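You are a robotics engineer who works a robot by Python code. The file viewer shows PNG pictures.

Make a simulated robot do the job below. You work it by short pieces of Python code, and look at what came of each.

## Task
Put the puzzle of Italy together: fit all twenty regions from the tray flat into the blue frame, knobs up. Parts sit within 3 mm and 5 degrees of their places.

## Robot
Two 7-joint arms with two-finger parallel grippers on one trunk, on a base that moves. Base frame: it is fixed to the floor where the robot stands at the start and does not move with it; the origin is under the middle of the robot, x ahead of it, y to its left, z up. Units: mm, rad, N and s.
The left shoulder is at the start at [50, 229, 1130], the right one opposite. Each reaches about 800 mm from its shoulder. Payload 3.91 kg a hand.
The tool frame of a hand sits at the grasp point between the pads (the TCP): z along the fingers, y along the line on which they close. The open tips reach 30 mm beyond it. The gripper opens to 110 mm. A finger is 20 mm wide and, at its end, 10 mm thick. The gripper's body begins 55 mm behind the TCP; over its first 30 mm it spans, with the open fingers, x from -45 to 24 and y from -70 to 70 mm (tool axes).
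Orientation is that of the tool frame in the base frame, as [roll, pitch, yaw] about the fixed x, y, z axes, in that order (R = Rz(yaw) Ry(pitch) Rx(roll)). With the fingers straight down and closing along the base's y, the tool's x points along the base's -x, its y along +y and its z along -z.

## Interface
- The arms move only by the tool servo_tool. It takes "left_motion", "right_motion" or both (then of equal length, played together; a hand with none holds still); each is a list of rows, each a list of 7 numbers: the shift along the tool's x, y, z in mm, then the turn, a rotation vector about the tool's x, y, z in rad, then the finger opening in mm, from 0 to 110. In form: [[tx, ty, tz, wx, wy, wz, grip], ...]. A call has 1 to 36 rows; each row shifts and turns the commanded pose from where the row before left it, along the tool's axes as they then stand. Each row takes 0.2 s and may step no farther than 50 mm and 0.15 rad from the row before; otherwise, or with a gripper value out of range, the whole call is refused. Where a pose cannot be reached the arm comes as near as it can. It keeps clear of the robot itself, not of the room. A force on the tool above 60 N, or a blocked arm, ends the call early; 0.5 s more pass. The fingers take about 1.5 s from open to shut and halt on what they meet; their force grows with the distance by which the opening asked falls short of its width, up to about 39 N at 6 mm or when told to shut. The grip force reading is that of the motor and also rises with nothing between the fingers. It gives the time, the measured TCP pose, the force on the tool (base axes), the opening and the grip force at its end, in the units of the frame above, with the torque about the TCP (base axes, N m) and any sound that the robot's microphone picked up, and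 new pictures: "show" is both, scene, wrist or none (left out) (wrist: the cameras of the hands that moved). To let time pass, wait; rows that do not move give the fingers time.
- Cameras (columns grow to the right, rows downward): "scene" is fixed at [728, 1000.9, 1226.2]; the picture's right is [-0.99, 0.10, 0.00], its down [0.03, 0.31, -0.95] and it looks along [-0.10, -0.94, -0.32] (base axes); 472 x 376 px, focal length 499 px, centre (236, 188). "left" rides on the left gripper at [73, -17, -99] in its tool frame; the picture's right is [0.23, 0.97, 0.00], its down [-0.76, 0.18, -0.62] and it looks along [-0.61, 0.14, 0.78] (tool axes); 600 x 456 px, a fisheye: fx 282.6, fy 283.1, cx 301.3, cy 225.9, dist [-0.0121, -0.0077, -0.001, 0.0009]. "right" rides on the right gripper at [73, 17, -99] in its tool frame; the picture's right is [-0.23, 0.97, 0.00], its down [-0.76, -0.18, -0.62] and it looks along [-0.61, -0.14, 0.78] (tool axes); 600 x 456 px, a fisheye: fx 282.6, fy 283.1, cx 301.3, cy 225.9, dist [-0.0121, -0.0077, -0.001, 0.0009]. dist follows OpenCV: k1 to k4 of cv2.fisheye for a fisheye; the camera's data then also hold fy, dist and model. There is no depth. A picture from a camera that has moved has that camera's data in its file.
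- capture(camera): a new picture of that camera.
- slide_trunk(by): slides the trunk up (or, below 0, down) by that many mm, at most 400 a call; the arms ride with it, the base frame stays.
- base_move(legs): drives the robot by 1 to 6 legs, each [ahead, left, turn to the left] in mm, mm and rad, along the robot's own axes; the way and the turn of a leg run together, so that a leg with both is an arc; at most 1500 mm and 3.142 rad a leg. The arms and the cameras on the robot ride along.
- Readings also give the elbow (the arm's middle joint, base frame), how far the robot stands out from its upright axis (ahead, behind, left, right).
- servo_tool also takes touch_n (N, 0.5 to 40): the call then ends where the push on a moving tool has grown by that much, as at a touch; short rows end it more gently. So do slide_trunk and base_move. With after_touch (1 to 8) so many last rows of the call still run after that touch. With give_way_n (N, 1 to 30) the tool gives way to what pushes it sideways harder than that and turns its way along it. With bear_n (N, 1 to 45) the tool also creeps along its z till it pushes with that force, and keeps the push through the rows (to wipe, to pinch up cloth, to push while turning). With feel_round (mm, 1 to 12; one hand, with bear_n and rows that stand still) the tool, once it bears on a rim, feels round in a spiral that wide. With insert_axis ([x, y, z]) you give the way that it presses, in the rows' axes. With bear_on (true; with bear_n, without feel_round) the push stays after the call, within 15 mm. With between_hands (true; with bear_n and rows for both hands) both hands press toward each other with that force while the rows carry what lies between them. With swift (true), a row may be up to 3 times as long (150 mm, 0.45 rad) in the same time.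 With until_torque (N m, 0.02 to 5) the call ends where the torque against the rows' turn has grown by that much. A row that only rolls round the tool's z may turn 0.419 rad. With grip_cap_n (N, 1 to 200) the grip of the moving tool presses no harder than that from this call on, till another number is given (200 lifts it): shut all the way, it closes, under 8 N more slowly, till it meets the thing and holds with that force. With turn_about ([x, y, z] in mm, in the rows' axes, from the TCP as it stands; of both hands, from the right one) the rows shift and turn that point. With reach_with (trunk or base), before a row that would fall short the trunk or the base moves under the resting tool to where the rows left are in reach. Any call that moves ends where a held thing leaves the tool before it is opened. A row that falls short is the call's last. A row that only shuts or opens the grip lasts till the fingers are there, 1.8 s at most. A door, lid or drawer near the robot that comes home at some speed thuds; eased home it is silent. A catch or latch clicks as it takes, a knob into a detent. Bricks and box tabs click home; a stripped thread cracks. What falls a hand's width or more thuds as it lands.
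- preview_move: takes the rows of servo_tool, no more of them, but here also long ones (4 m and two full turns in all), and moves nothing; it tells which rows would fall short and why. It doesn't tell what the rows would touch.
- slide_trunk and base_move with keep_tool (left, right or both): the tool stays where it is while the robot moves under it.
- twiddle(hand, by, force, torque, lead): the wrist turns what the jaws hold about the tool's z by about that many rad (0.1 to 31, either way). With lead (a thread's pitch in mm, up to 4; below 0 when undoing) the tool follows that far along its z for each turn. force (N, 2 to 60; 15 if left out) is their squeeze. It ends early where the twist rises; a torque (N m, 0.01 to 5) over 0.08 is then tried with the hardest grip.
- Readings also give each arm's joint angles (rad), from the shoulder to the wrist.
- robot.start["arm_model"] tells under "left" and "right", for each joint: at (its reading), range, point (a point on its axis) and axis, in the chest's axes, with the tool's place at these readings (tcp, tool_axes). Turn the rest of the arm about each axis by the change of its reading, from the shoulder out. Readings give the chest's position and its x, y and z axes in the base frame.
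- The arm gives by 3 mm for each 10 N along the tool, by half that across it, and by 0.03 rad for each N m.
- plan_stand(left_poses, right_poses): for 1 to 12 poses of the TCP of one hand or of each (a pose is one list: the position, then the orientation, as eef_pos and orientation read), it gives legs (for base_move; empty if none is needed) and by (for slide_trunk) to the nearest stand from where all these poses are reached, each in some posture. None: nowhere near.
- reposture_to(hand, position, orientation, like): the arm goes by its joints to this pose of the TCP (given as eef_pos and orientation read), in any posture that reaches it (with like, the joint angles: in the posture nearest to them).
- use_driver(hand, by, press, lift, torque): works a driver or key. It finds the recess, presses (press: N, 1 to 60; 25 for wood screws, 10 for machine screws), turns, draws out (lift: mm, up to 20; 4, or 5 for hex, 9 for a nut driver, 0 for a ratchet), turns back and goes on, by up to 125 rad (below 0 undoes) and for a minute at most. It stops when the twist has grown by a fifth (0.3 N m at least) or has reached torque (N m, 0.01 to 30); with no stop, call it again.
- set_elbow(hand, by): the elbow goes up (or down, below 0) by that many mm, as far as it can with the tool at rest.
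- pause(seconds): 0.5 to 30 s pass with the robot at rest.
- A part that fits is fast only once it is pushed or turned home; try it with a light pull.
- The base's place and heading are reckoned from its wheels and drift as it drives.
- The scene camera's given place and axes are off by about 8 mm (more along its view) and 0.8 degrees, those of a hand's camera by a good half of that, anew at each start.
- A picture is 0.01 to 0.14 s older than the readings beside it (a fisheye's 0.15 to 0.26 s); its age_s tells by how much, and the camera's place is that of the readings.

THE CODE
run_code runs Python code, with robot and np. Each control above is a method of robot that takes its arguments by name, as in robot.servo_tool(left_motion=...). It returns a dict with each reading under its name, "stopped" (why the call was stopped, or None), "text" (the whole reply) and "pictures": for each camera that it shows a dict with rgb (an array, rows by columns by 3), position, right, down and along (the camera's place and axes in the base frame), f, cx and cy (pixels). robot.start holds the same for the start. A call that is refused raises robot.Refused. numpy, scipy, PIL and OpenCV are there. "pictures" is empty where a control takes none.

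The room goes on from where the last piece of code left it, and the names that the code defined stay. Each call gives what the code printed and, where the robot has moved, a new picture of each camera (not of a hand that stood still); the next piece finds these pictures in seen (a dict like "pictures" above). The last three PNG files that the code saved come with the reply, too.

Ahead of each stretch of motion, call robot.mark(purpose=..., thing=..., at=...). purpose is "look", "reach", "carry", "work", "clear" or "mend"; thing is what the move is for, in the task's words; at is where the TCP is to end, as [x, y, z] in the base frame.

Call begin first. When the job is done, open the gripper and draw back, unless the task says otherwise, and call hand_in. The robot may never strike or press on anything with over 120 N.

Request:
begin()

```text
The code runs in /workdir/runs/start0.
time_s: 0.0
left_eef_pos: [326.3, 133.4, 1128.9]
left_orientation: [3.14, 0.001, -3.14]
left_ft_force: [-0.7, 0.6, -0.1]
left_moment: [-0.01, -0.01, -0.01]
left_opening: 110.0
left_grip_force: 0.0
left_joint angles: [1.873, 0.689, -1.229, 2.063, -1.089, 1.908, -1.644]
left_elbow: [286.6, 411.9, 1209.4]
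right_eef_pos: [332.1, -119.5, 1108.7]
right_orientation: [-3.14, 0.0, -3.141]
right_ft_force: [0.0, -0.3, -0.2]
right_moment: [0.01, 0.02, 0.02]
right_opening: 110.0
right_grip_force: 0.2
right_joint angles: [1.665, 0.597, -1.066, 2.07, -1.208, 2.011, -1.566]
right_elbow: [314.6, -388.9, 1164.5]
trunk travel left (down, up): [-350.0, 153.0]
robot x, y, heading: [-0.8, 0.8, 0.003]
stands out: [386.0, 295.0, 478.0, 458.0]
chest position: [0.7, 0.6, 1129.6]
chest axes: [[1.0, 0.0, 0.0], [0.0, 1.0, 0.0], [0.0, 0.0, 1.0]]
at 0 s; pictures: scene, right, left
```

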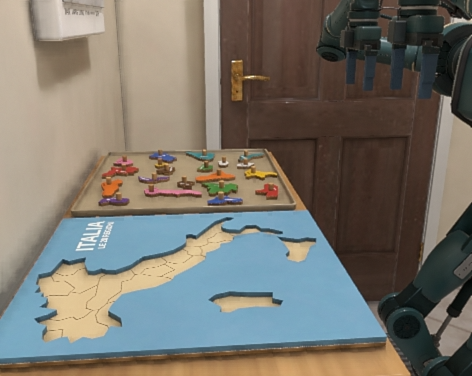

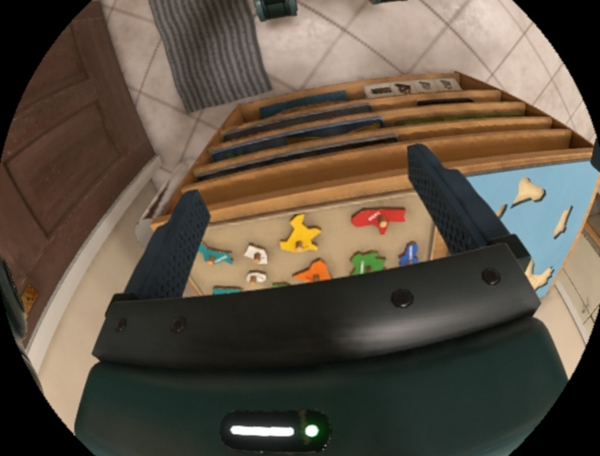

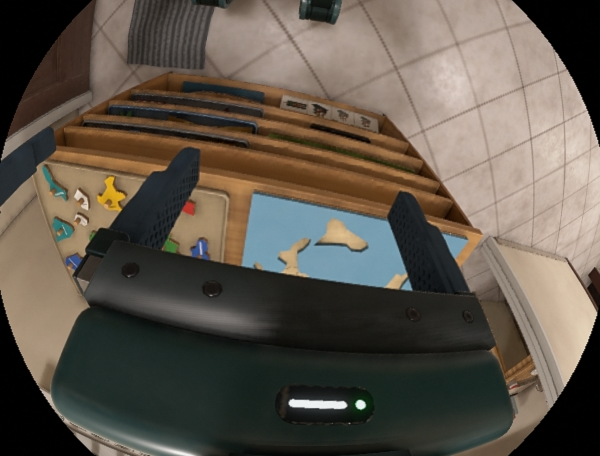

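```python
import os, cv2, json
from PIL import Image
print(os.getcwd(), os.listdir('.'))
s=robot.start
for k,v in s.items():
    if k=='pictures':
        for c,p in v.items():
            print(c,{a:(b if a!='rgb' else b.shape) for a,b in p.items()})
    else: print(k,v)
im=Image.fromarray(s['pictures']['scene']['rgb']).resize((472*3,376*3),Image.LANCZOS); im.save('scene0.png')
```

```text
/workdir/runs/start0 ['now.json', '.link', '.new', '.mark', '.shown', 'printed.txt', 'pics']
stopped None
text time_s: 0.0
left_eef_pos: [326.3, 133.4, 1128.9]
left_orientation: [3.14, 0.001, -3.14]
left_ft_force: [-0.7, 0.6, -0.1]
left_moment: [-0.01, -0.01, -0.01]
left_opening: 110.0
left_grip_force: 0.0
left_joint angles: [1.873, 0.689, -1.229, 2.063, -1.089, 1.908, -1.644]
left_elbow: [286.6, 411.9, 1209.4]
right_eef_pos: [332.1, -119.5, 1108.7]
right_orientation: [-3.14, 0.0, -3.141]
right_ft_force: [0.0, -0.3, -0.2]
right_moment: [0.01, 0.02, 0.02]
right_opening: 110.0
right_grip_force: 0.2
right_joint angles: [1.665, 0.597, -1.066, 2.07, -1.208, 2.011, -1.566]
right_elbow: [314.6, -388.9, 1164.5]
trunk travel left (down, up): [-350.0, 153.0]
robot x, y, heading: [-0.8, 0.8, 0.003]
stands out: [386.0, 295.0, 478.0, 458.0]
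chest position: [0.7, 0.6, 1129.6]
chest axes: [[1.0, 0.0, 0.0], [0.0, 1.0, 0.0], [0.0, 0.0, 1.0]]
time_s 0.0
left_eef_pos [326.3, 133.4, 1128.9]
left_orientation [3.14, 0.001, -3.14]
left_ft_force [-0.7, 0.6, -0.1]
left_moment [-0.01, -0.01, -0.01]
left_opening 110.0
left_grip_force 0.0
left_joint angles [1.873, 0.689, -1.229, 2.063, -1.089, 1.908, -1.644]
left_elbow [286.6, 411.9, 1209.4]
right_eef_pos [332.1, -119.5, 1108.7]
right_orientation [-3.14, 0.0, -3.141]
right_ft_force [0.0, -0.3, -0.2]
right_moment [0.01, 0.02, 0.02]
right_opening 110.0
right_grip_force 0.2
right_joint angles [1.665, 0.597, -1.066, 2.07, -1.208, 2.011, -1.566]
right_elbow [314.6, -388.9, 1164.5]
trunk travel left (down, up) [-350.0, 153.0]
robot x, y, heading [-0.8, 0.8, 0.003]
stands out [386.0, 295.0, 478.0, 458.0]
chest position [0.7, 0.6, 1129.6]
chest axes [[1.0, 0.0, 0.0], [0.0, 1.0, 0.0], [0.0, 0.0, 1.0]]
scene {'position': array([ 728. , 1000.9, 1226.2]), 'right': array([-0.9947,  0.1025,  0.    ]), 'down': array([ 0.0323,  0.3138, -0.9489]), 'along': array([-0.0972, -0.9439, -0.3155]), 'f': 498.9, 'cx': 236.0, 'cy': 188.0, 'age_s': 0.069, 'rgb': (376, 472, 3)}
right {'position': array([ 259.6, -102.5, 1207.6]), 'right': array([0.2267, 0.974 , 0.0018]), 'down': array([ 0.761 , -0.1783,  0.6238]), 'along': array([ 0.6078, -0.14  , -0.7816]), 'f': 282.6, 'cx': 301.3, 'cy': 225.9, 'fy': 283.1, 'dist': array([-0.0121, -0.0077, -0.001 ,  0.0009]), 'model': 'fisheye', 'age_s': 0.185, 'rgb': (456, 600, 3)}
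left {'position': array([ 252.4,  117.8, 1228.6]), 'right': array([-0.226 ,  0.9742, -0.0011]), 'down': array([0.7621, 0.1774, 0.6226]), 'along': array([ 0.6067,  0.14  , -0.7824]), 'f': 282.6, 'cx': 301.3, 'cy': 225.9, 'fy': 283.1, 'dist': array([-0.0121, -0.0077, -0.001 ,  0.0009]), 'model': 'fisheye', 'age_s': 0.213, 'rgb': (456, 600, 3)}
arm_model {'left': {'at': [1.87187, 0.68975, -1.22871, 2.06228, -1.08978, 1.90764, -1.6448], 'range': [[-1.15192, 2.96706], [-0.40143, 2.56563], [-2.56563, 2.56563], [0.03491, 2.51327], [-2.86234, 2.86234], [-2.00713, 2.00713], [-3.00197, 3.00197]], 'point': [[50.0, 164.6, 0.0], [50.0, 229.0, 0.0], [118.5, 288.2, 21.3], [287.8, 411.7, 80.9], [311.9, 325.8, 121.4], [326.1, 133.8, 189.0], [326.1, 133.8, 134.0]], 'axis': [[0.0, -1.0, 0.0], [-0.2966, 0.0, 0.955], [-0.7367, -0.6363, -0.2288], [0.4833, -0.2588, -0.8363], [-0.0692, 0.941, -0.3312], [0.9973, 0.0735, 0.0003], [-0.0004, 0.0007, 1.0]], 'slides': [False, False, False, False, False, False, False], 'tcp': [326.1, 133.7, -1.0], 'tool_axes': [[-1.0, 0.0005, -0.0004], [0.0005, 1.0, -0.0007], [0.0004, -0.0007, -1.0]]}, 'right': {'at': [1.66557, 0.59655, -1.06657, 2.07031, -1.20742, 2.00992, -1.56504], 'range': [[-1.15192, 2.96706], [-0.40143, 2.56563], [-2.56563, 2.56563], [0.03491, 2.51327], [-2.86234, 2.86234], [-2.00713, 2.00713], [-3.00197, 3.00197]], 'point': [[50.0, -164.6, 0.0], [50.0, -229.0, 0.0], [126.6, -281.2, 7.3], [314.2, -388.7, 34.8], [332.4, -304.7, 82.1], [331.5, -120.1, 168.9], [331.5, -120.1, 113.9]], 'axis': [[0.0, -1.0, 0.0], [0.0946, 0.0, -0.9955], [0.8236, -0.5617, 0.0783], [-0.353, -0.3996, 0.846], [-0.0048, 0.9049, 0.4255], [-1.0, -0.0054, 0.0003], [-0.0003, 0.0003, -1.0]], 'slides': [False, False, False, False, False, False, False], 'tcp': [331.4, -120.0, -21.1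], 'tool_axes': [[-1.0, 0.0003, 0.0003], [0.0003, 1.0, 0.0003], [-0.0003, 0.0003, -1.0]]}}
at 0 s; pictures: scene0.png
```

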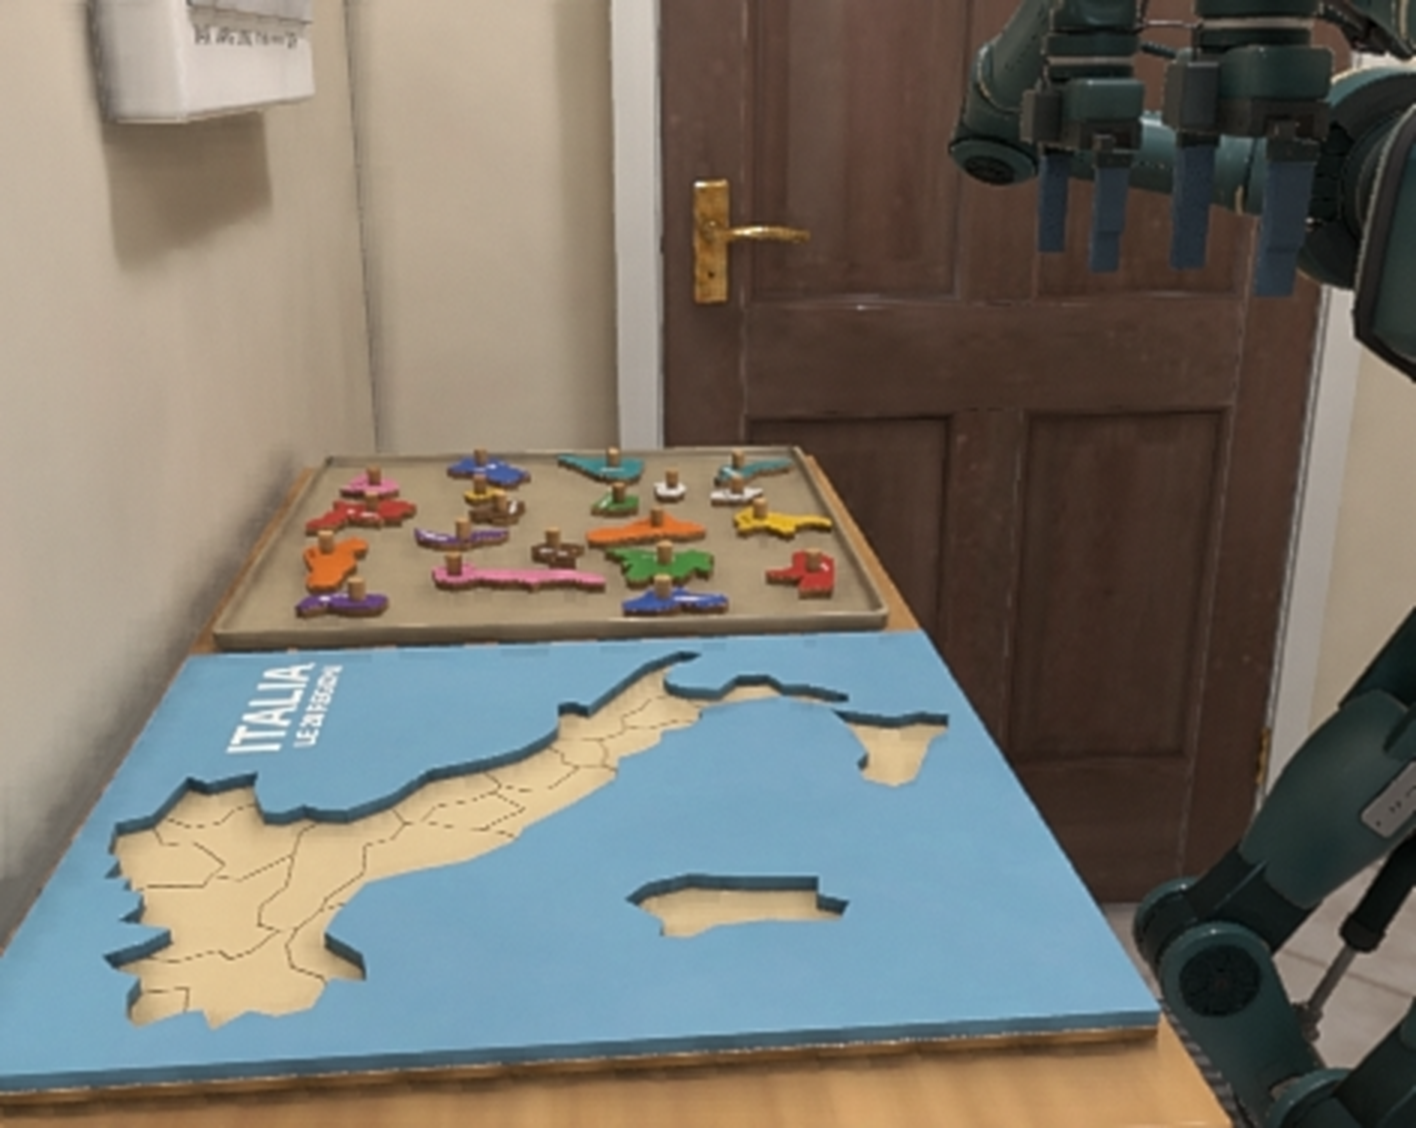

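```python
lib = r'''
import numpy as np, cv2, pickle, os
from PIL import Image
from scipy.spatial.transform import Rotation as Rot
def camR(p): return np.array([p['right'],p['down'],p['along']])
def proj(p,X):
    X=np.atleast_2d(np.asarray(X,float)); c=(X-p['position'])@camR(p).T
    if p.get('model')=='fisheye':
        r=np.hypot(c[:,0],c[:,1])+1e-12; th=np.arctan2(r,c[:,2]); k=p['dist']
        td=th*(1+k[0]*th**2+k[1]*th**4+k[2]*th**6+k[3]*th**8)
        return np.stack([p['cx']+p['f']*td*c[:,0]/r,p['cy']+p['fy']*td*c[:,1]/r],1)
    return np.stack([p['cx']+p['f']*c[:,0]/c[:,2],p['cy']+p['f']*c[:,1]/c[:,2]],1)
def ray(p,uv):
    uv=np.atleast_2d(np.asarray(uv,float))
    if p.get('model')=='fisheye':
        a=(uv[:,0]-p['cx'])/p['f']; b=(uv[:,1]-p['cy'])/p['fy']; td=np.hypot(a,b)+1e-12; th=td.copy(); k=p['dist']
        for _ in range(8):
            f=th*(1+k[0]*th**2+k[1]*th**4+k[2]*th**6+k[3]*th**8)-td
            th-=f/(1+3*k[0]*th**2+5*k[1]*th**4+7*k[2]*th**6+9*k[3]*th**8)
        c=np.stack([np.sin(th)*a/td,np.sin(th)*b/td,np.cos(th)],1)
    else:
        c=np.stack([(uv[:,0]-p['cx'])/p['f'],(uv[:,1]-p['cy'])/p['f'],np.ones(len(uv))],1); c/=np.linalg.norm(c,axis=1)[:,None]
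    return c@camR(p)
def onz(p,uv,z):
    d=ray(p,uv); t=(z-p['position'][2])/d[:,2]; return p['position']+d*t[:,None]
def tri(obs):
    A=np.zeros((3,3)); b=np.zeros(3)
    for p,uv in obs:
        d=ray(p,uv)[0]; d/=np.linalg.norm(d); M=np.eye(3)-np.outer(d,d); A+=M; b+=M@p['position']
    X=np.linalg.solve(A,b); return X,[np.round(proj(p,X)[0]-uv,1) for p,uv in obs]
def ortho(p,x0,x1,y0,y1,z,s=2.0,interp=cv2.INTER_CUBIC,img=None):
    # top view: up is +x, left is +y ; pixel (c,r): x=x1-r/s, y=y1-c/s
    H=int(round((x1-x0)*s)); W=int(round((y1-y0)*s))
    xs=x1-np.arange(H)/s; ys=y1-np.arange(W)/s
    X,Y=np.meshgrid(xs,ys,indexing='ij'); P=np.stack([X.ravel(),Y.ravel(),np.full(X.size,z)],1)
    uv=proj(p,P).astype(np.float32).reshape(H,W,2)
    return cv2.remap(p['rgb'] if img is None else img,uv[...,0],uv[...,1],interp)
def save(a,name,k=1):
    im=Image.fromarray(np.ascontiguousarray(a))
    if k!=1: im=im.resize((int(im.width*k),int(im.height*k)),Image.LANCZOS)
    im.save(name)
def crop(p,u0,v0,u1,v1,k,name=None,grid=10):
    a=p['rgb'][v0:v1,u0:u1]; a=cv2.resize(a,None,fx=k,fy=k,interpolation=cv2.INTER_CUBIC).copy()
    if grid:
        for u in range((u0//grid+1)*grid,u1,grid):
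            x=int((u-u0+0.5)*k); cv2.line(a,(x,0),(x,6),(255,255,0),1)
            if u%(2*grid)==0: cv2.putText(a,str(u),(x-12,18),0,0.4,(255,255,0),1)
        for v in range((v0//grid+1)*grid,v1,grid):
            y=int((v-v0+0.5)*k); cv2.line(a,(0,y),(6,y),(255,255,0),1)
            if v%(2*grid)==0: cv2.putText(a,str(v),(8,y+4),0,0.4,(255,255,0),1)
    if name: save(a,name)
    return a
'''
open('lib.py','w').write(lib); exec(lib)
P0=robot.start['pictures']
crop(P0['right'],140,130,600,330,3,'a.png'); crop(P0['left'],20,130,500,330,3,'b.png')
```

```text
at 0 s; pictures: a.png, b.png
```

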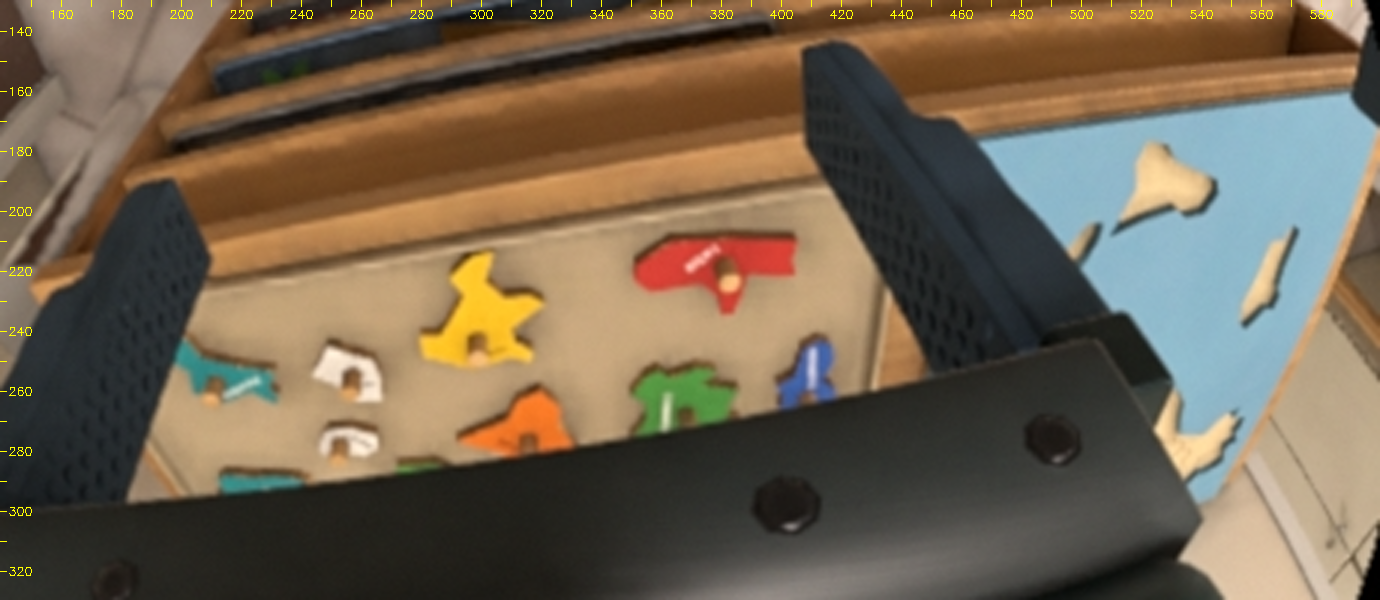

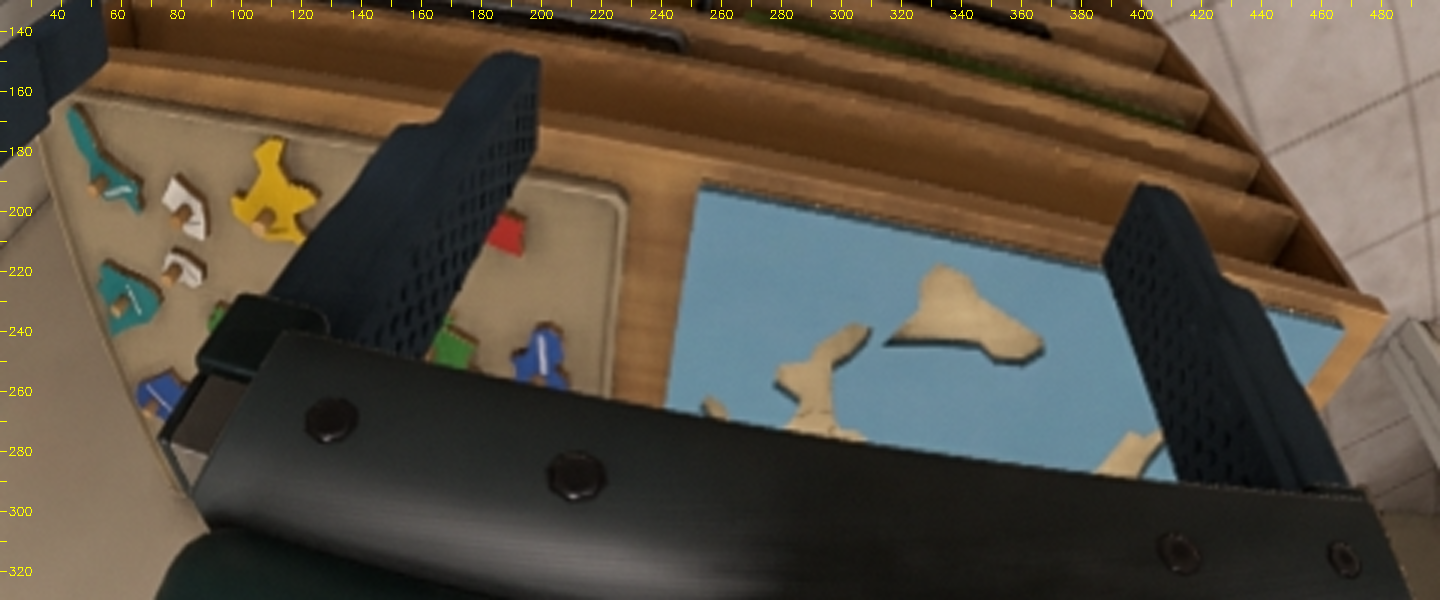

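```python
L,R,S=P0['left'],P0['right'],P0['scene']
print('yellow knob',tri([(L,(106,206)),(R,(298.5,248.5))]), tri([(L,(106,206)),(R,(298.5,248.5)),(S,(253.3,166.5))]))
print('white knob',tri([(L,(77.5,204)),(R,(256.5,259.5))]))
print('sicily tip',tri([(L,(315,245)),(R,(510.5,207.5))]),tri([(L,(315,245)),(R,(510.5,207.5)),(S,(278,237))]))
print('frame corner',tri([(L,(253,192)),(S,(307,210))]))
print('frame corner2',tri([(L,(467,239)),(S,(386,337))]))
z=865
for zz in (860,):
    print(onz(S,[(307,210),(386,337),(62,218),(0,318),(0,358),(72,211),(295,203),(266,149),(109,153)],zz).round())
save(ortho(S,400,1000,-420,620,860,1.2),'a.png')
```

```text
yellow knob (array([ 564.74491684, -177.58549077,  872.32872022]), [array([-0.1,  0.1]), array([-0. , -0.1])]) (array([ 560.22914591, -175.09451064,  881.88255556]), [array([-2. ,  1.4]), array([0.8, 1.7]), array([1.4, 2.2])])
white knob (array([ 570.69639307, -251.64533616,  876.27749637]), [array([-0. , -0.1]), array([0. , 0.1])])
sicily tip (array([567.34459354, 214.68894632, 868.94357539]), [array([-0. ,  0.2]), array([-0. , -0.2])]) (array([570.05791809, 214.68488795, 868.53487798]), [array([-0.4,  1.2]), array([-0.4,  0.8]), array([1.9, 1.2])])
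frame corner (array([489.08275364,  94.63356811, 869.37463979]), [array([-1.7,  2.5]), array([1.9, 1.4])])
frame corner2 (array([493.77539608, 506.44889078, 864.44144868]), [array([-0.3,  0.3]), array([0.7, 0.2])])
[[ 485.   63.  860.]
 [ 492.  500.  860.]
 [ 975.   57.  860.]
 [ 976.  408.  860.]
 [ 948.  493.  860.]
 [ 964.   19.  860.]
 [ 500.   19.  860.]
 [ 486. -459.  860.]
 [ 954. -458.  860.]]
at 0 s; pictures: a.png
```

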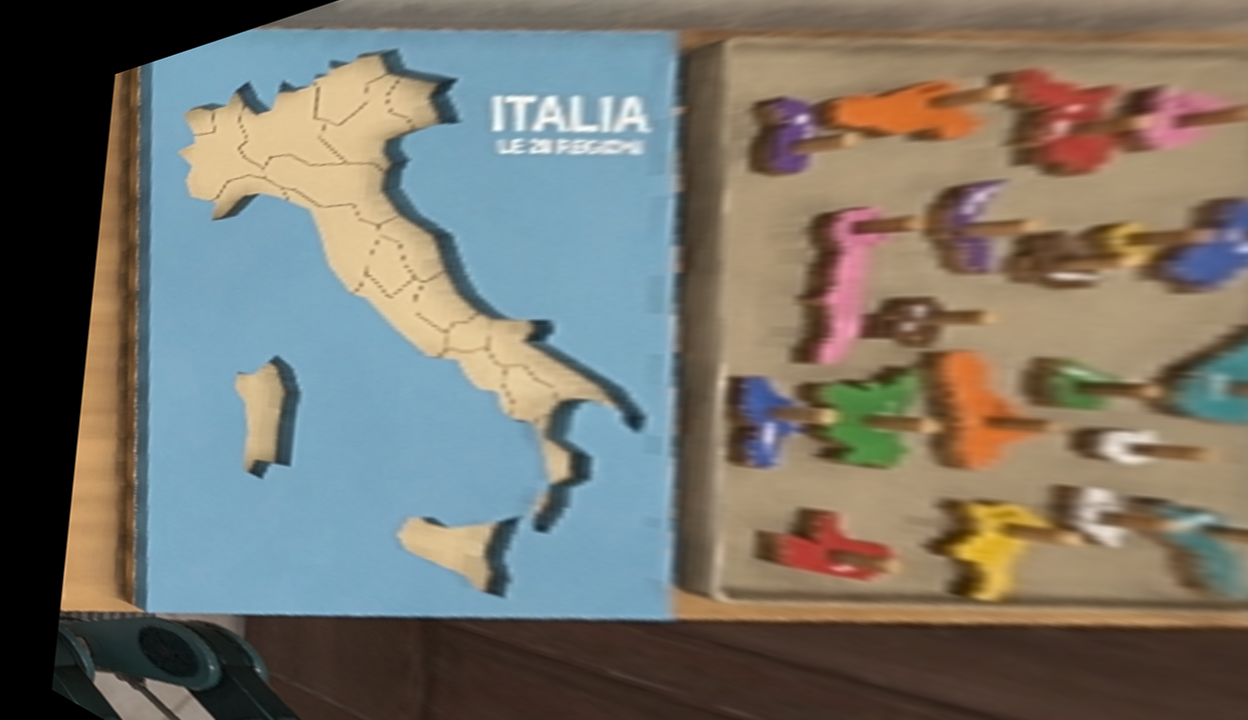

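```python
crop(P0['right'],120,0,600,230,3,'a.png'); crop(P0['left'],20,0,500,260,3,'b.png'); 
save(np.hstack([crop(S,0,0,160,200,4),crop(S,312,176,472,376,4)]),'c.png')
```

```text
at 0 s; pictures: a.png, b.png, c.png
```

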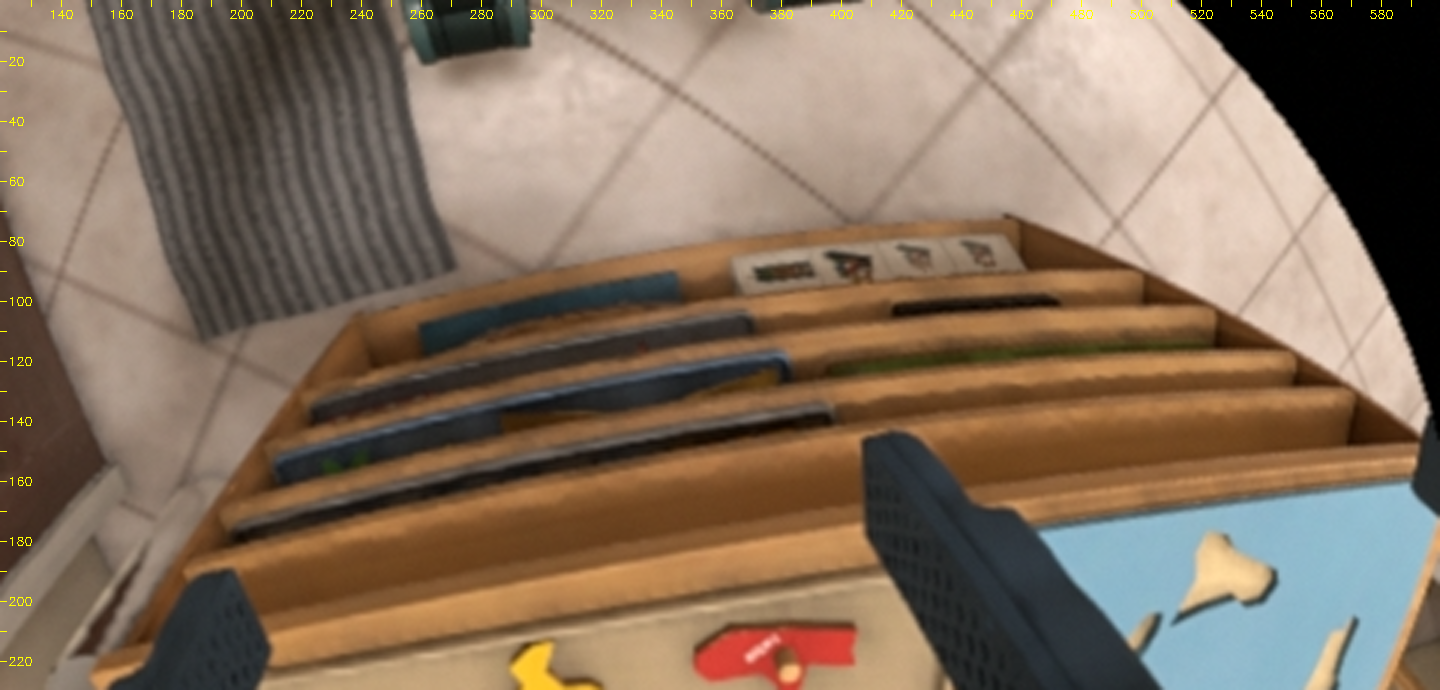

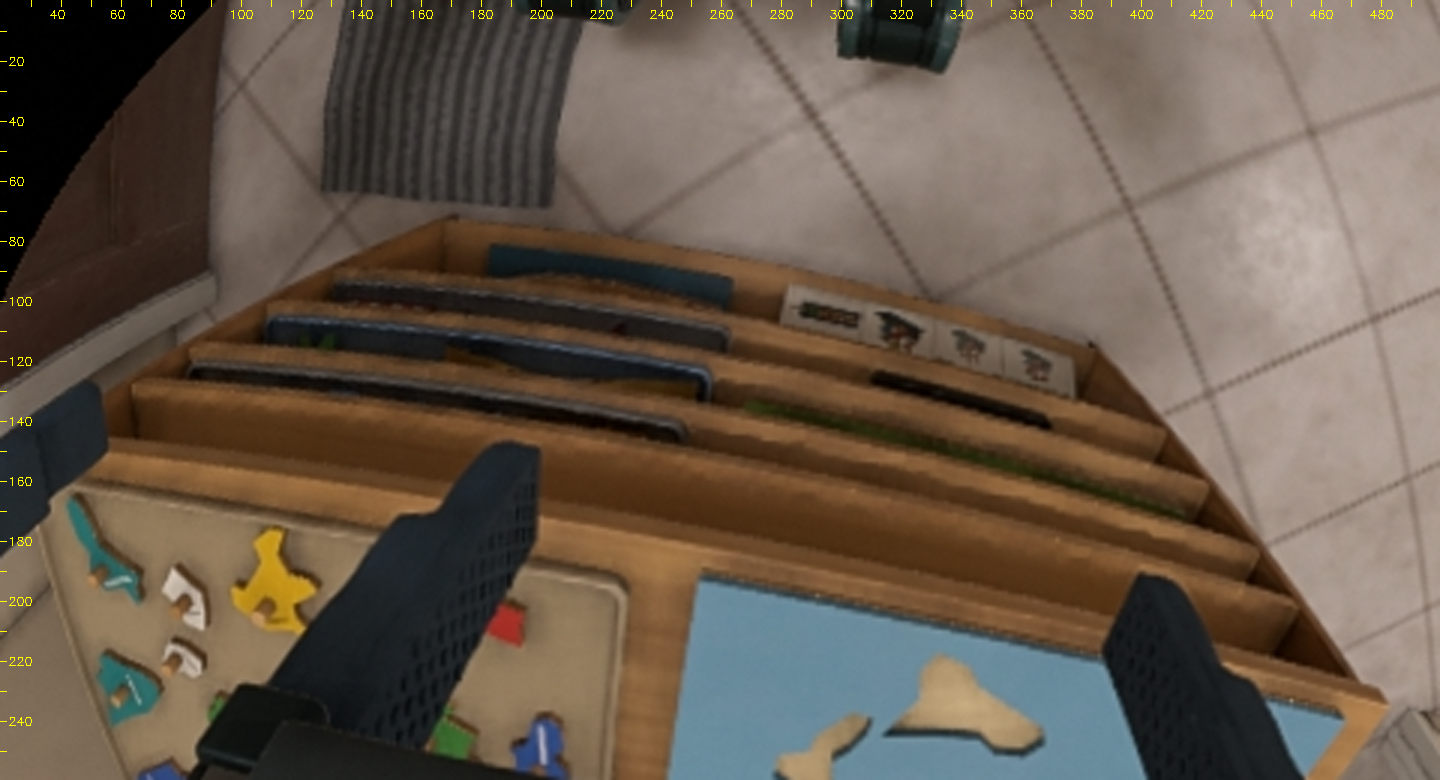

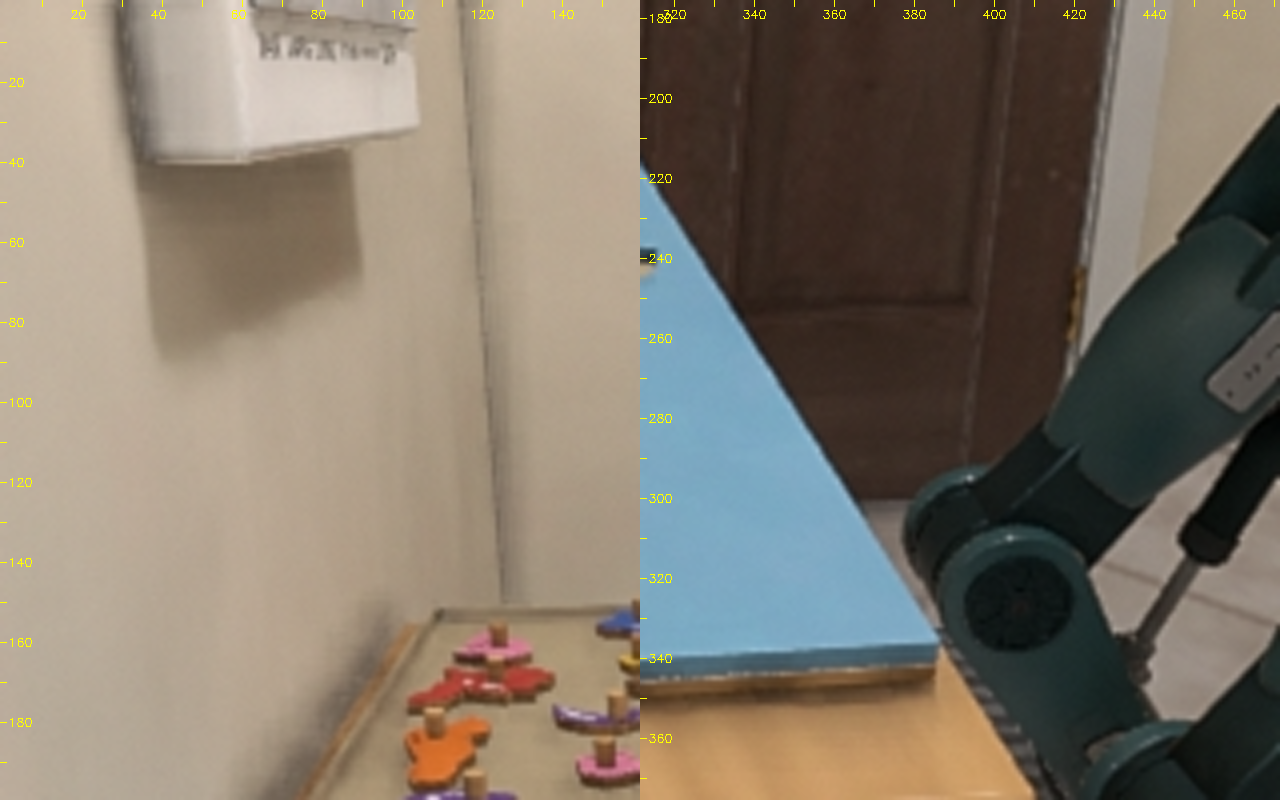

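```python
np.set_printoptions(suppress=True,precision=2,linewidth=160)
print('bottom right',tri([(L,(171,71.5)),(R,(239,103.5))]))
print('bottom left',tri([(L,(383,113)),(R,(455,71.5))]))
print('shelf',tri([(L,(109,102)),(R,(208,149))]))
print('shelf',tri([(L,(438,183)),(R,(551,117))]))
print('shelf',tri([(L,(451,198)),(R,(571,130))]))
print('knee L',onz(L,[(318,22)],[500][0]),onz(L,[(318,22)],550),onz(R,[(278,18)],550))
print('knee',[ (S['position']+ray(S,[(386,322)])[0]*t).round() for t in (1100,1200,1300)],[ (S['position']+ray(S,[(377,310)])[0]*t).round() for t in (1300,1400,1500)])
def onx(p,uv,x):
    d=ray(p,uv); t=(x-p['position'][0])/d[:,0]; return p['position']+d*t[:,None]
for xw in (975,990,1005):
    print(xw,'box wall corner',onx(S,[(35,40),(87,36),(120,100)],xw))
print(onz(S,[(100,156),(76,200),(0,312)],856))
for xs in (900,920,940): print(onx(S,[(61,40),(104,31)],xs))
print(robot.plan_stand(left_poses=[[920,300,890,np.pi,0,np.pi]]))
print(robot.plan_stand(right_poses=[[920,300,890,np.pi,0,np.pi]]))
print(robot.plan_stand(left_poses=[[900,300,890,np.pi,0,np.pi],[900,-100,890,np.pi,0,np.pi]]))
```

```text
bottom right (array([ 482.01, -431.3 ,  -11.98]), [array([ 0. , -0.5]), array([0.1, 0.4])])
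bottom left (array([485.18, 540.12,  27.82]), [array([-0. ,  0.4]), array([-0. , -0.4])])
shelf (array([ 489.83, -424.49,  489.82]), [array([ 0. , -0.5]), array([0.1, 0.5])])
shelf (array([483.94, 525.03, 653.92]), [array([ 0.2, -0.5]), array([0.1, 0.4])])
shelf (array([477.71, 515.51, 743.11]), [array([-0.3,  1.3]), array([-0.1, -1.2])])
knee L [[204.35 146.82 500.  ]] [[207.64 144.83 550.  ]] [[ 204.14 -139.74  550.  ]]
knee [array([333., 155., 644.]), array([297.,  78., 591.]), array([261.,   2., 539.])] [array([277., -20., 559.]), array([242., -98., 508.]), array([ 208., -177.,  457.])]
975 box wall corner [[ 975.     94.9  1197.63]
 [ 975.   -390.01 1191.89]
 [ 975.   -967.46  941.21]]
990 box wall corner [[  990.      39.88  1195.89]
 [  990.    -474.48  1189.8 ]
 [  990.   -1086.99   923.91]]
1005 box wall corner [[ 1005.     -15.14  1194.16]
 [ 1005.    -558.95  1187.72]
 [ 1005.   -1206.53   906.6 ]]
[[ 977.89 -441.26  856.  ]
 [ 971.55  -59.64  856.  ]
 [ 984.06  386.93  856.  ]]
[[ 900.    238.72 1202.04]
 [ 900.   -179.99 1207.56]]
[[ 920.    150.1  1199.23]
 [ 920.   -317.3  1205.39]]
[[ 940.     61.47 1196.43]
 [ 940.   -454.61 1203.22]]
{'stopped': None, 'text': 'legs: [[150.0, 150.0, 0.0], [0.0, 0.0, -1.047]]\nby: 0.0', 'legs': [[150.0, 150.0, 0.0], [0.0, 0.0, -1.047]], 'by': 0.0, 'pictures': {}}
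{'stopped': None, 'text': 'legs: [[600.0, 900.0, 0.0]]\nby: 0.0', 'legs': [[600.0, 900.0, 0.0]], 'by': 0.0, 'pictures': {}}
{'stopped': None, 'text': 'legs: [[150.0, 0.0, 0.0], [0.0, 0.0, -1.047]]\nby: 0.0', 'legs': [[150.0, 0.0, 0.0], [0.0, 0.0, -1.047]], 'by': 0.0, 'pictures': {}}
at 0 s; pictures: scene
```

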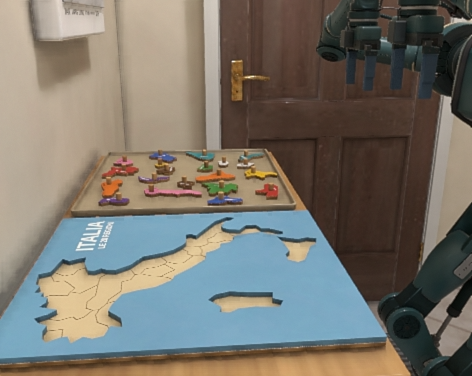

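```python
import time; print(os.cpu_count())
kin=r'''
AM=robot.start['arm_model']
def fk(q,hand='left',jac=False):
    m=AM[hand]; T=np.eye(4); pts=[]; axs=[]
    for i in range(7):
        a=np.array(m['axis'][i]); a=a/np.linalg.norm(a); p=np.array(m['point'][i])
        pts.append(T[:3,:3]@p+T[:3,3]); axs.append(T[:3,:3]@a)
        Ri=Rot.from_rotvec(a*(q[i]-m['at'][i])).as_matrix(); Ti=np.eye(4); Ti[:3,:3]=Ri; Ti[:3,3]=p-Ri@p; T=T@Ti
    E=np.eye(4); E[:3,:3]=Rot.from_matrix(np.array(m['tool_axes']).T).as_matrix(); E[:3,3]=m['tcp']; T=T@E
    if jac:
        J=np.zeros((6,7))
        for i in range(7): J[:3,i]=np.cross(axs[i],T[:3,3]-pts[i]); J[3:,i]=axs[i]
        return T,J,np.array(pts)
    return T
def ik(Tt,q0,hand='left',it=60):
    q=np.array(q0,float); rg=np.array(AM[hand]['range'])
    for _ in range(it):
        T,J,pts=fk(q,hand,True)
        e=np.r_[Tt[:3,3]-T[:3,3],200*Rot.from_matrix(Tt[:3,:3]@T[:3,:3].T).as_rotvec()]; J[3:]*=200
        if np.linalg.norm(e)<0.05: break
        e2=e*min(1,80/np.linalg.norm(e))
        dq=J.T@np.linalg.solve(J@J.T+25*np.eye(6),e2); q=np.clip(q+dq,rg[:,0]+0.03,rg[:,1]-0.03)
    return q,np.linalg.norm(e),pts
def Rdown(phi,pitch=0.0):
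    # phi=0: tool x along -x of the base (camera on the robot's side); phi turns to the left about z
    return Rot.from_euler('z',phi).as_matrix()@np.diag([-1.,1,-1])@Rot.from_euler('y',pitch).as_matrix()
def mkT(R,p):
    T=np.eye(4); T[:3,:3]=R; T[:3,3]=p; return T
'''
open('kin.py','w').write(kin); exec(kin)
q0=AM['left']['at']
for e in (0.05,0.2,0.4,0.6,0.8):
    q=list(q0); q[3]=e; T,J,pts=fk(q,'left',True); print(e,np.linalg.norm(pts[5]-pts[1]))
print(robot.preview_move(left_motion=[[-450,0,240,0,0,0,40]])['text'])
print(robot.preview_move(left_motion=[[0,600,240,0,0,1.0,40]])['text'])
```

```text
2
0.05 610.7315630858847
0.2 610.8735753401163
0.4 605.724358329587
0.6 594.524616798129
0.8 577.3863518942543
left hand would fall short: row 1 (row 1: the arm is stretched; short by 139.0 mm and 0.0 rad; no clear posture reaches the last pose from here; it does with the base 200.0 mm ahead and 0.0 to the left; with reach_with the robot looks for a place from which the rows are in reach)
left hand would fall short: row 1 (row 1: joint 7 at its end (1 is at the shoulder); short by 362.0 mm and 0.559 rad; another posture of the arm reaches the last pose; with reach_with the robot looks for a place from which the rows are in reach)
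at 0 s; pictures: scene
```

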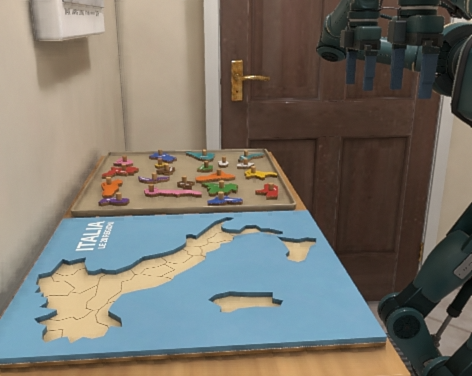

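```python
for x in (780,820,860,900,940,960,980,1000,1050,1100):
    r=robot.plan_stand(left_poses=[[x,100,890,np.pi,0,np.pi+1.0]]); r2=robot.plan_stand(right_poses=[[x,100,890,np.pi,0,np.pi-1.0]])
    print(x,r.get('legs'),r.get('by'),'|',r2.get('legs'),r2.get('by'))
```

```text
780 [[150.0, 0.0, 0.0], [0.0, 0.0, -0.524]] 0.0 | [[150.0, 150.0, 0.0], [0.0, 0.0, 0.524]] 0.0
820 [[150.0, 0.0, 0.0], [0.0, 0.0, -1.047]] 0.0 | [[150.0, 0.0, 0.0], [0.0, 0.0, 1.047]] 0.0
860 [[150.0, 0.0, 0.0], [0.0, 0.0, -1.047]] 0.0 | [[150.0, 150.0, 0.0], [0.0, 0.0, 1.047]] 0.0
900 [[150.0, 0.0, 0.0], [0.0, 0.0, -1.047]] 0.0 | [[150.0, 150.0, 0.0], [0.0, 0.0, 1.047]] 0.0
940 [[150.0, 0.0, 0.0], [0.0, 0.0, -1.047]] 0.0 | [[150.0, 150.0, 0.0], [0.0, 0.0, 1.047]] 0.0
960 None None | [[825.0, 900.0, 0.0]] 0.0
980 None None | None None
1000 None None | None None
1050 None None | None None
1100 None None | None None
at 0 s; pictures: scene
```

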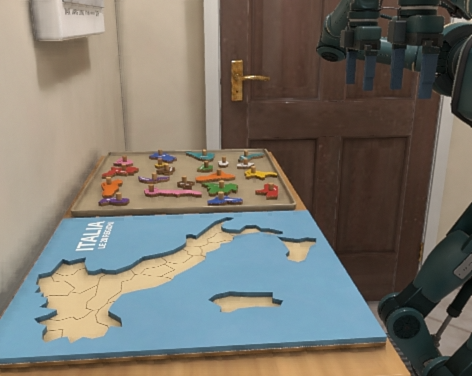

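```python
mot=r'''
LOG=globals().get('LOG',[]); PICS=globals().get('PICS',[]); ST=globals().get('ST',{'stand':0,'last':robot.start,'cmd':None,'grip':110.0})
def pose(r=None,hand='left'):
    r=r or ST['last']; return mkT(Rot.from_euler('xyz',r[hand+'_orientation']).as_matrix(),np.array(r[hand+'_eef_pos']))
def phi_of(T): return np.arctan2(-T[1,0],-T[0,0])
def note(r,tag=''):
    ST['last']=r; LOG.append((tag,{k:v for k,v in r.items() if k!='pictures'})); return r
def brief(r=None):
    r=r or ST['last']; T=pose(r)
    print('t',r['time_s'],'p',np.array(r['left_eef_pos']),'phi %.2f'%np.degrees(phi_of(T)),'zax',(T[:3,2]*1000).round(0)[:2],'F',r['left_ft_force'],'M',r['left_moment'],'open',r['left_opening'],r['left_grip_force'],'q',r['left_joint angles'],'elb',r['left_elbow'],'stop',r['stopped'])
def snap(tag='',cam='left'):
    r=robot.capture(camera=cam); p=dict(r['pictures'][cam]); 
    p.update(tag=tag,cam=cam,stand=ST['stand'],T=pose(),open=ST['last']['left_opening'],q=ST['last']['left_joint angles'],id=len(PICS))
    PICS.append(p); os.makedirs('st',exist_ok=True); pickle.dump(p,open('st/p%03d.pkl'%p['id'],'wb')); return p
def drive(x,y,h,**kw):
    bx,by,bh=ST['last']['robot x, y, heading']; d=Rot.from_euler('z',-bh).as_matrix()[:2,:2]@np.array([x-bx,y-by]); th=h-bh
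    if abs(th)>1e-4:
        V=np.array([[np.sin(th),-(1-np.cos(th))],[1-np.cos(th),np.sin(th)]])/th; d=np.linalg.solve(V,d)
    r=robot.base_move(legs=[[float(d[0]),float(d[1]),float(th)]],**kw); ST['stand']+=1; ST['cmd']=None; return note(r,'drive')
'''
open('mot.py','w').write(mot); exec(mot)
for c in ('left','right','scene'):
    p=dict(P0[c]); p.update(tag='start',cam=c,stand=0,T=pose(robot.start,c if c!='scene' else 'left'),open=110,q=None,id=len(PICS)); PICS.append(p)
robot.mark(purpose='reach',thing='the regions in the tray',at=[430,-150,1129])
r=drive(152,60,np.radians(-60)); print(r['text'])
p=snap('after drive'); print({k:v for k,v in p.items() if k!='rgb'})
```

```text
time_s: 3.1
left_eef_pos: [427.1, -159.1, 1127.7]
left_orientation: [-3.141, 0.0, 2.086]
left_ft_force: [-0.2, -0.3, -0.1]
left_moment: [-0.01, 0.01, -0.02]
left_opening: 110.0
left_grip_force: 0.2
left_joint angles: [1.873, 0.689, -1.229, 2.063, -1.089, 1.908, -1.644]
left_elbow: [650.4, 11.6, 1214.3]
right_eef_pos: [209.3, -289.8, 1110.3]
right_orientation: [3.141, 0.0, 2.088]
right_ft_force: [-0.4, -0.7, -0.5]
right_moment: [0.0, 0.02, -0.02]
right_opening: 110.0
right_grip_force: 0.1
right_joint angles: [1.665, 0.597, -1.066, 2.07, -1.208, 2.011, -1.566]
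right_elbow: [-30.2, -408.7, 1165.5]
trunk travel left (down, up): [-350.0, 153.0]
robot x, y, heading: [150.9, 55.4, -1.054]
stands out: [386.0, 295.0, 478.0, 458.0]
chest position: [149.5, 58.5, 1130.5]
chest axes: [[0.4951, -0.8689, 0.0003], [0.8689, 0.4951, 0.0], [-0.0002, 0.0002, 1.0]]
{'position': array([ 376.7, -103.6, 1226.9]), 'right': array([ 0.73,  0.68, -0.  ]), 'down': array([ 0.53, -0.57,  0.62]), 'along': array([ 0.42, -0.46, -0.78]), 'f': 282.6, 'cx': 301.3, 'cy': 225.9, 'fy': 283.1, 'dist': array([-0.01, -0.01, -0.  ,  0.  ]), 'model': 'fisheye', 'age_s': 0.193, 'tag': 'after drive', 'cam': 'left', 'stand': 1, 'T': array([[  -0.49,    0.87,   -0.  ,  427.1 ],
       [   0.87,    0.49,   -0.  , -159.1 ],
       [  -0.  ,   -0.  ,   -1.  , 1127.7 ],
       [   0.  ,    0.  ,    0.  ,    1.  ]]), 'open': 110.0, 'q': [1.873, 0.689, -1.229, 2.063, -1.089, 1.908, -1.644], 'id': 3}
at 3 s; pictures: scene, right, left
```

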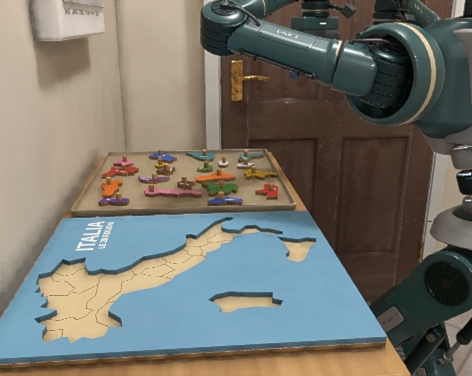

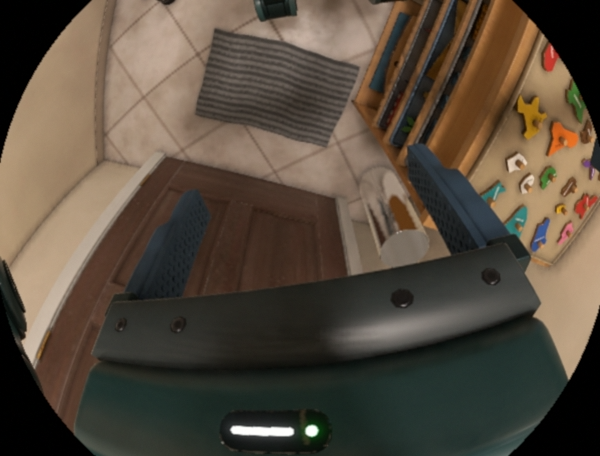

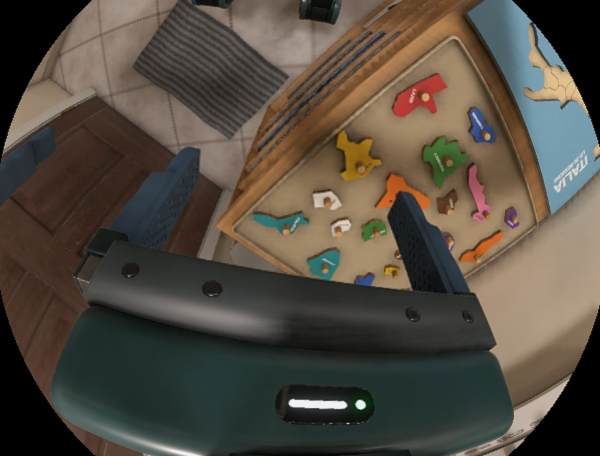

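```python
print(robot.capture(camera='left')['text'])
p=PICS[3]
a=ortho(p,480,1000,-450,70,866,2.0); save(a,'a.png')
ps=snap('scene1','scene')
# average of several scene frames: is the grain new each time?
b=robot.capture(camera='left')['pictures']['left']['rgb']; print(np.abs(b.astype(int)-p['rgb']).mean())
```

```text
taken
6.248106725146199
at 3 s; pictures: a.png
```

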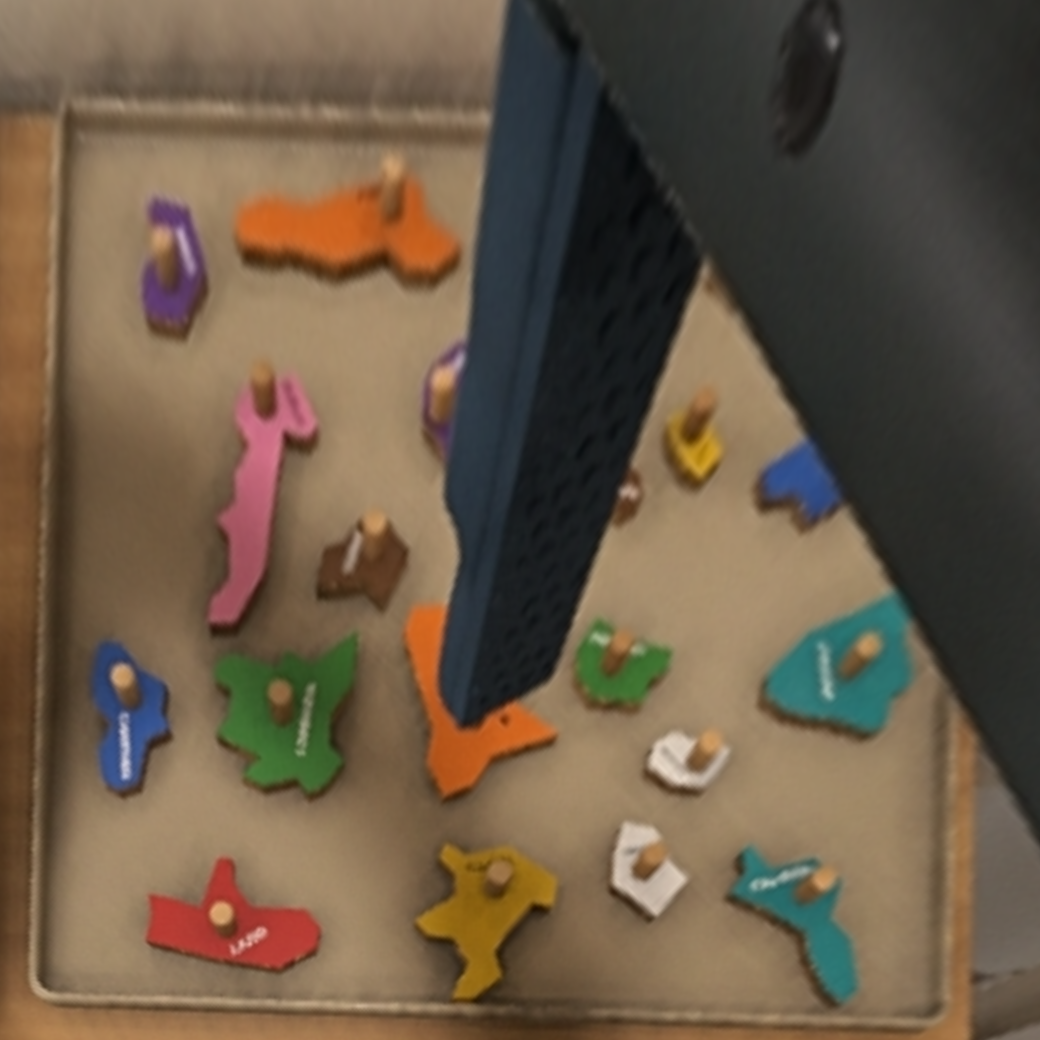

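```python
pr=snap('right1','right'); pr['T']=pose(hand='right')
a=ortho(pr,480,1000,-450,70,866,1.6); save(a,'a.png')
ims=[robot.capture(camera='left')['pictures']['left']['rgb'].astype(float) for _ in range(6)]
print([im.mean().round(2) for im in ims], p['rgb'].mean(), [np.abs(ims[i]-ims[i+1]).mean().round(2) for i in range(5)])
m=np.mean(ims,0); 
save(np.hstack([crop({'rgb':ims[0].astype(np.uint8)},330,60,510,240,4),crop({'rgb':m.astype(np.uint8)},330,60,510,240,4)]),'b.png')
save(np.hstack([ortho(ps,470,1000,60,530,868,1.5),ortho(ps,470,1000,60,530,860,1.5)]),'c.png')
```

```text
[np.float64(71.76), np.float64(71.34), np.float64(69.47), np.float64(75.67), np.float64(70.87), np.float64(77.0)] 74.96010964912281 [np.float64(0.86), np.float64(1.95), np.float64(6.23), np.float64(4.82), np.float64(6.16)]
at 3 s; pictures: a.png, b.png, c.png
```

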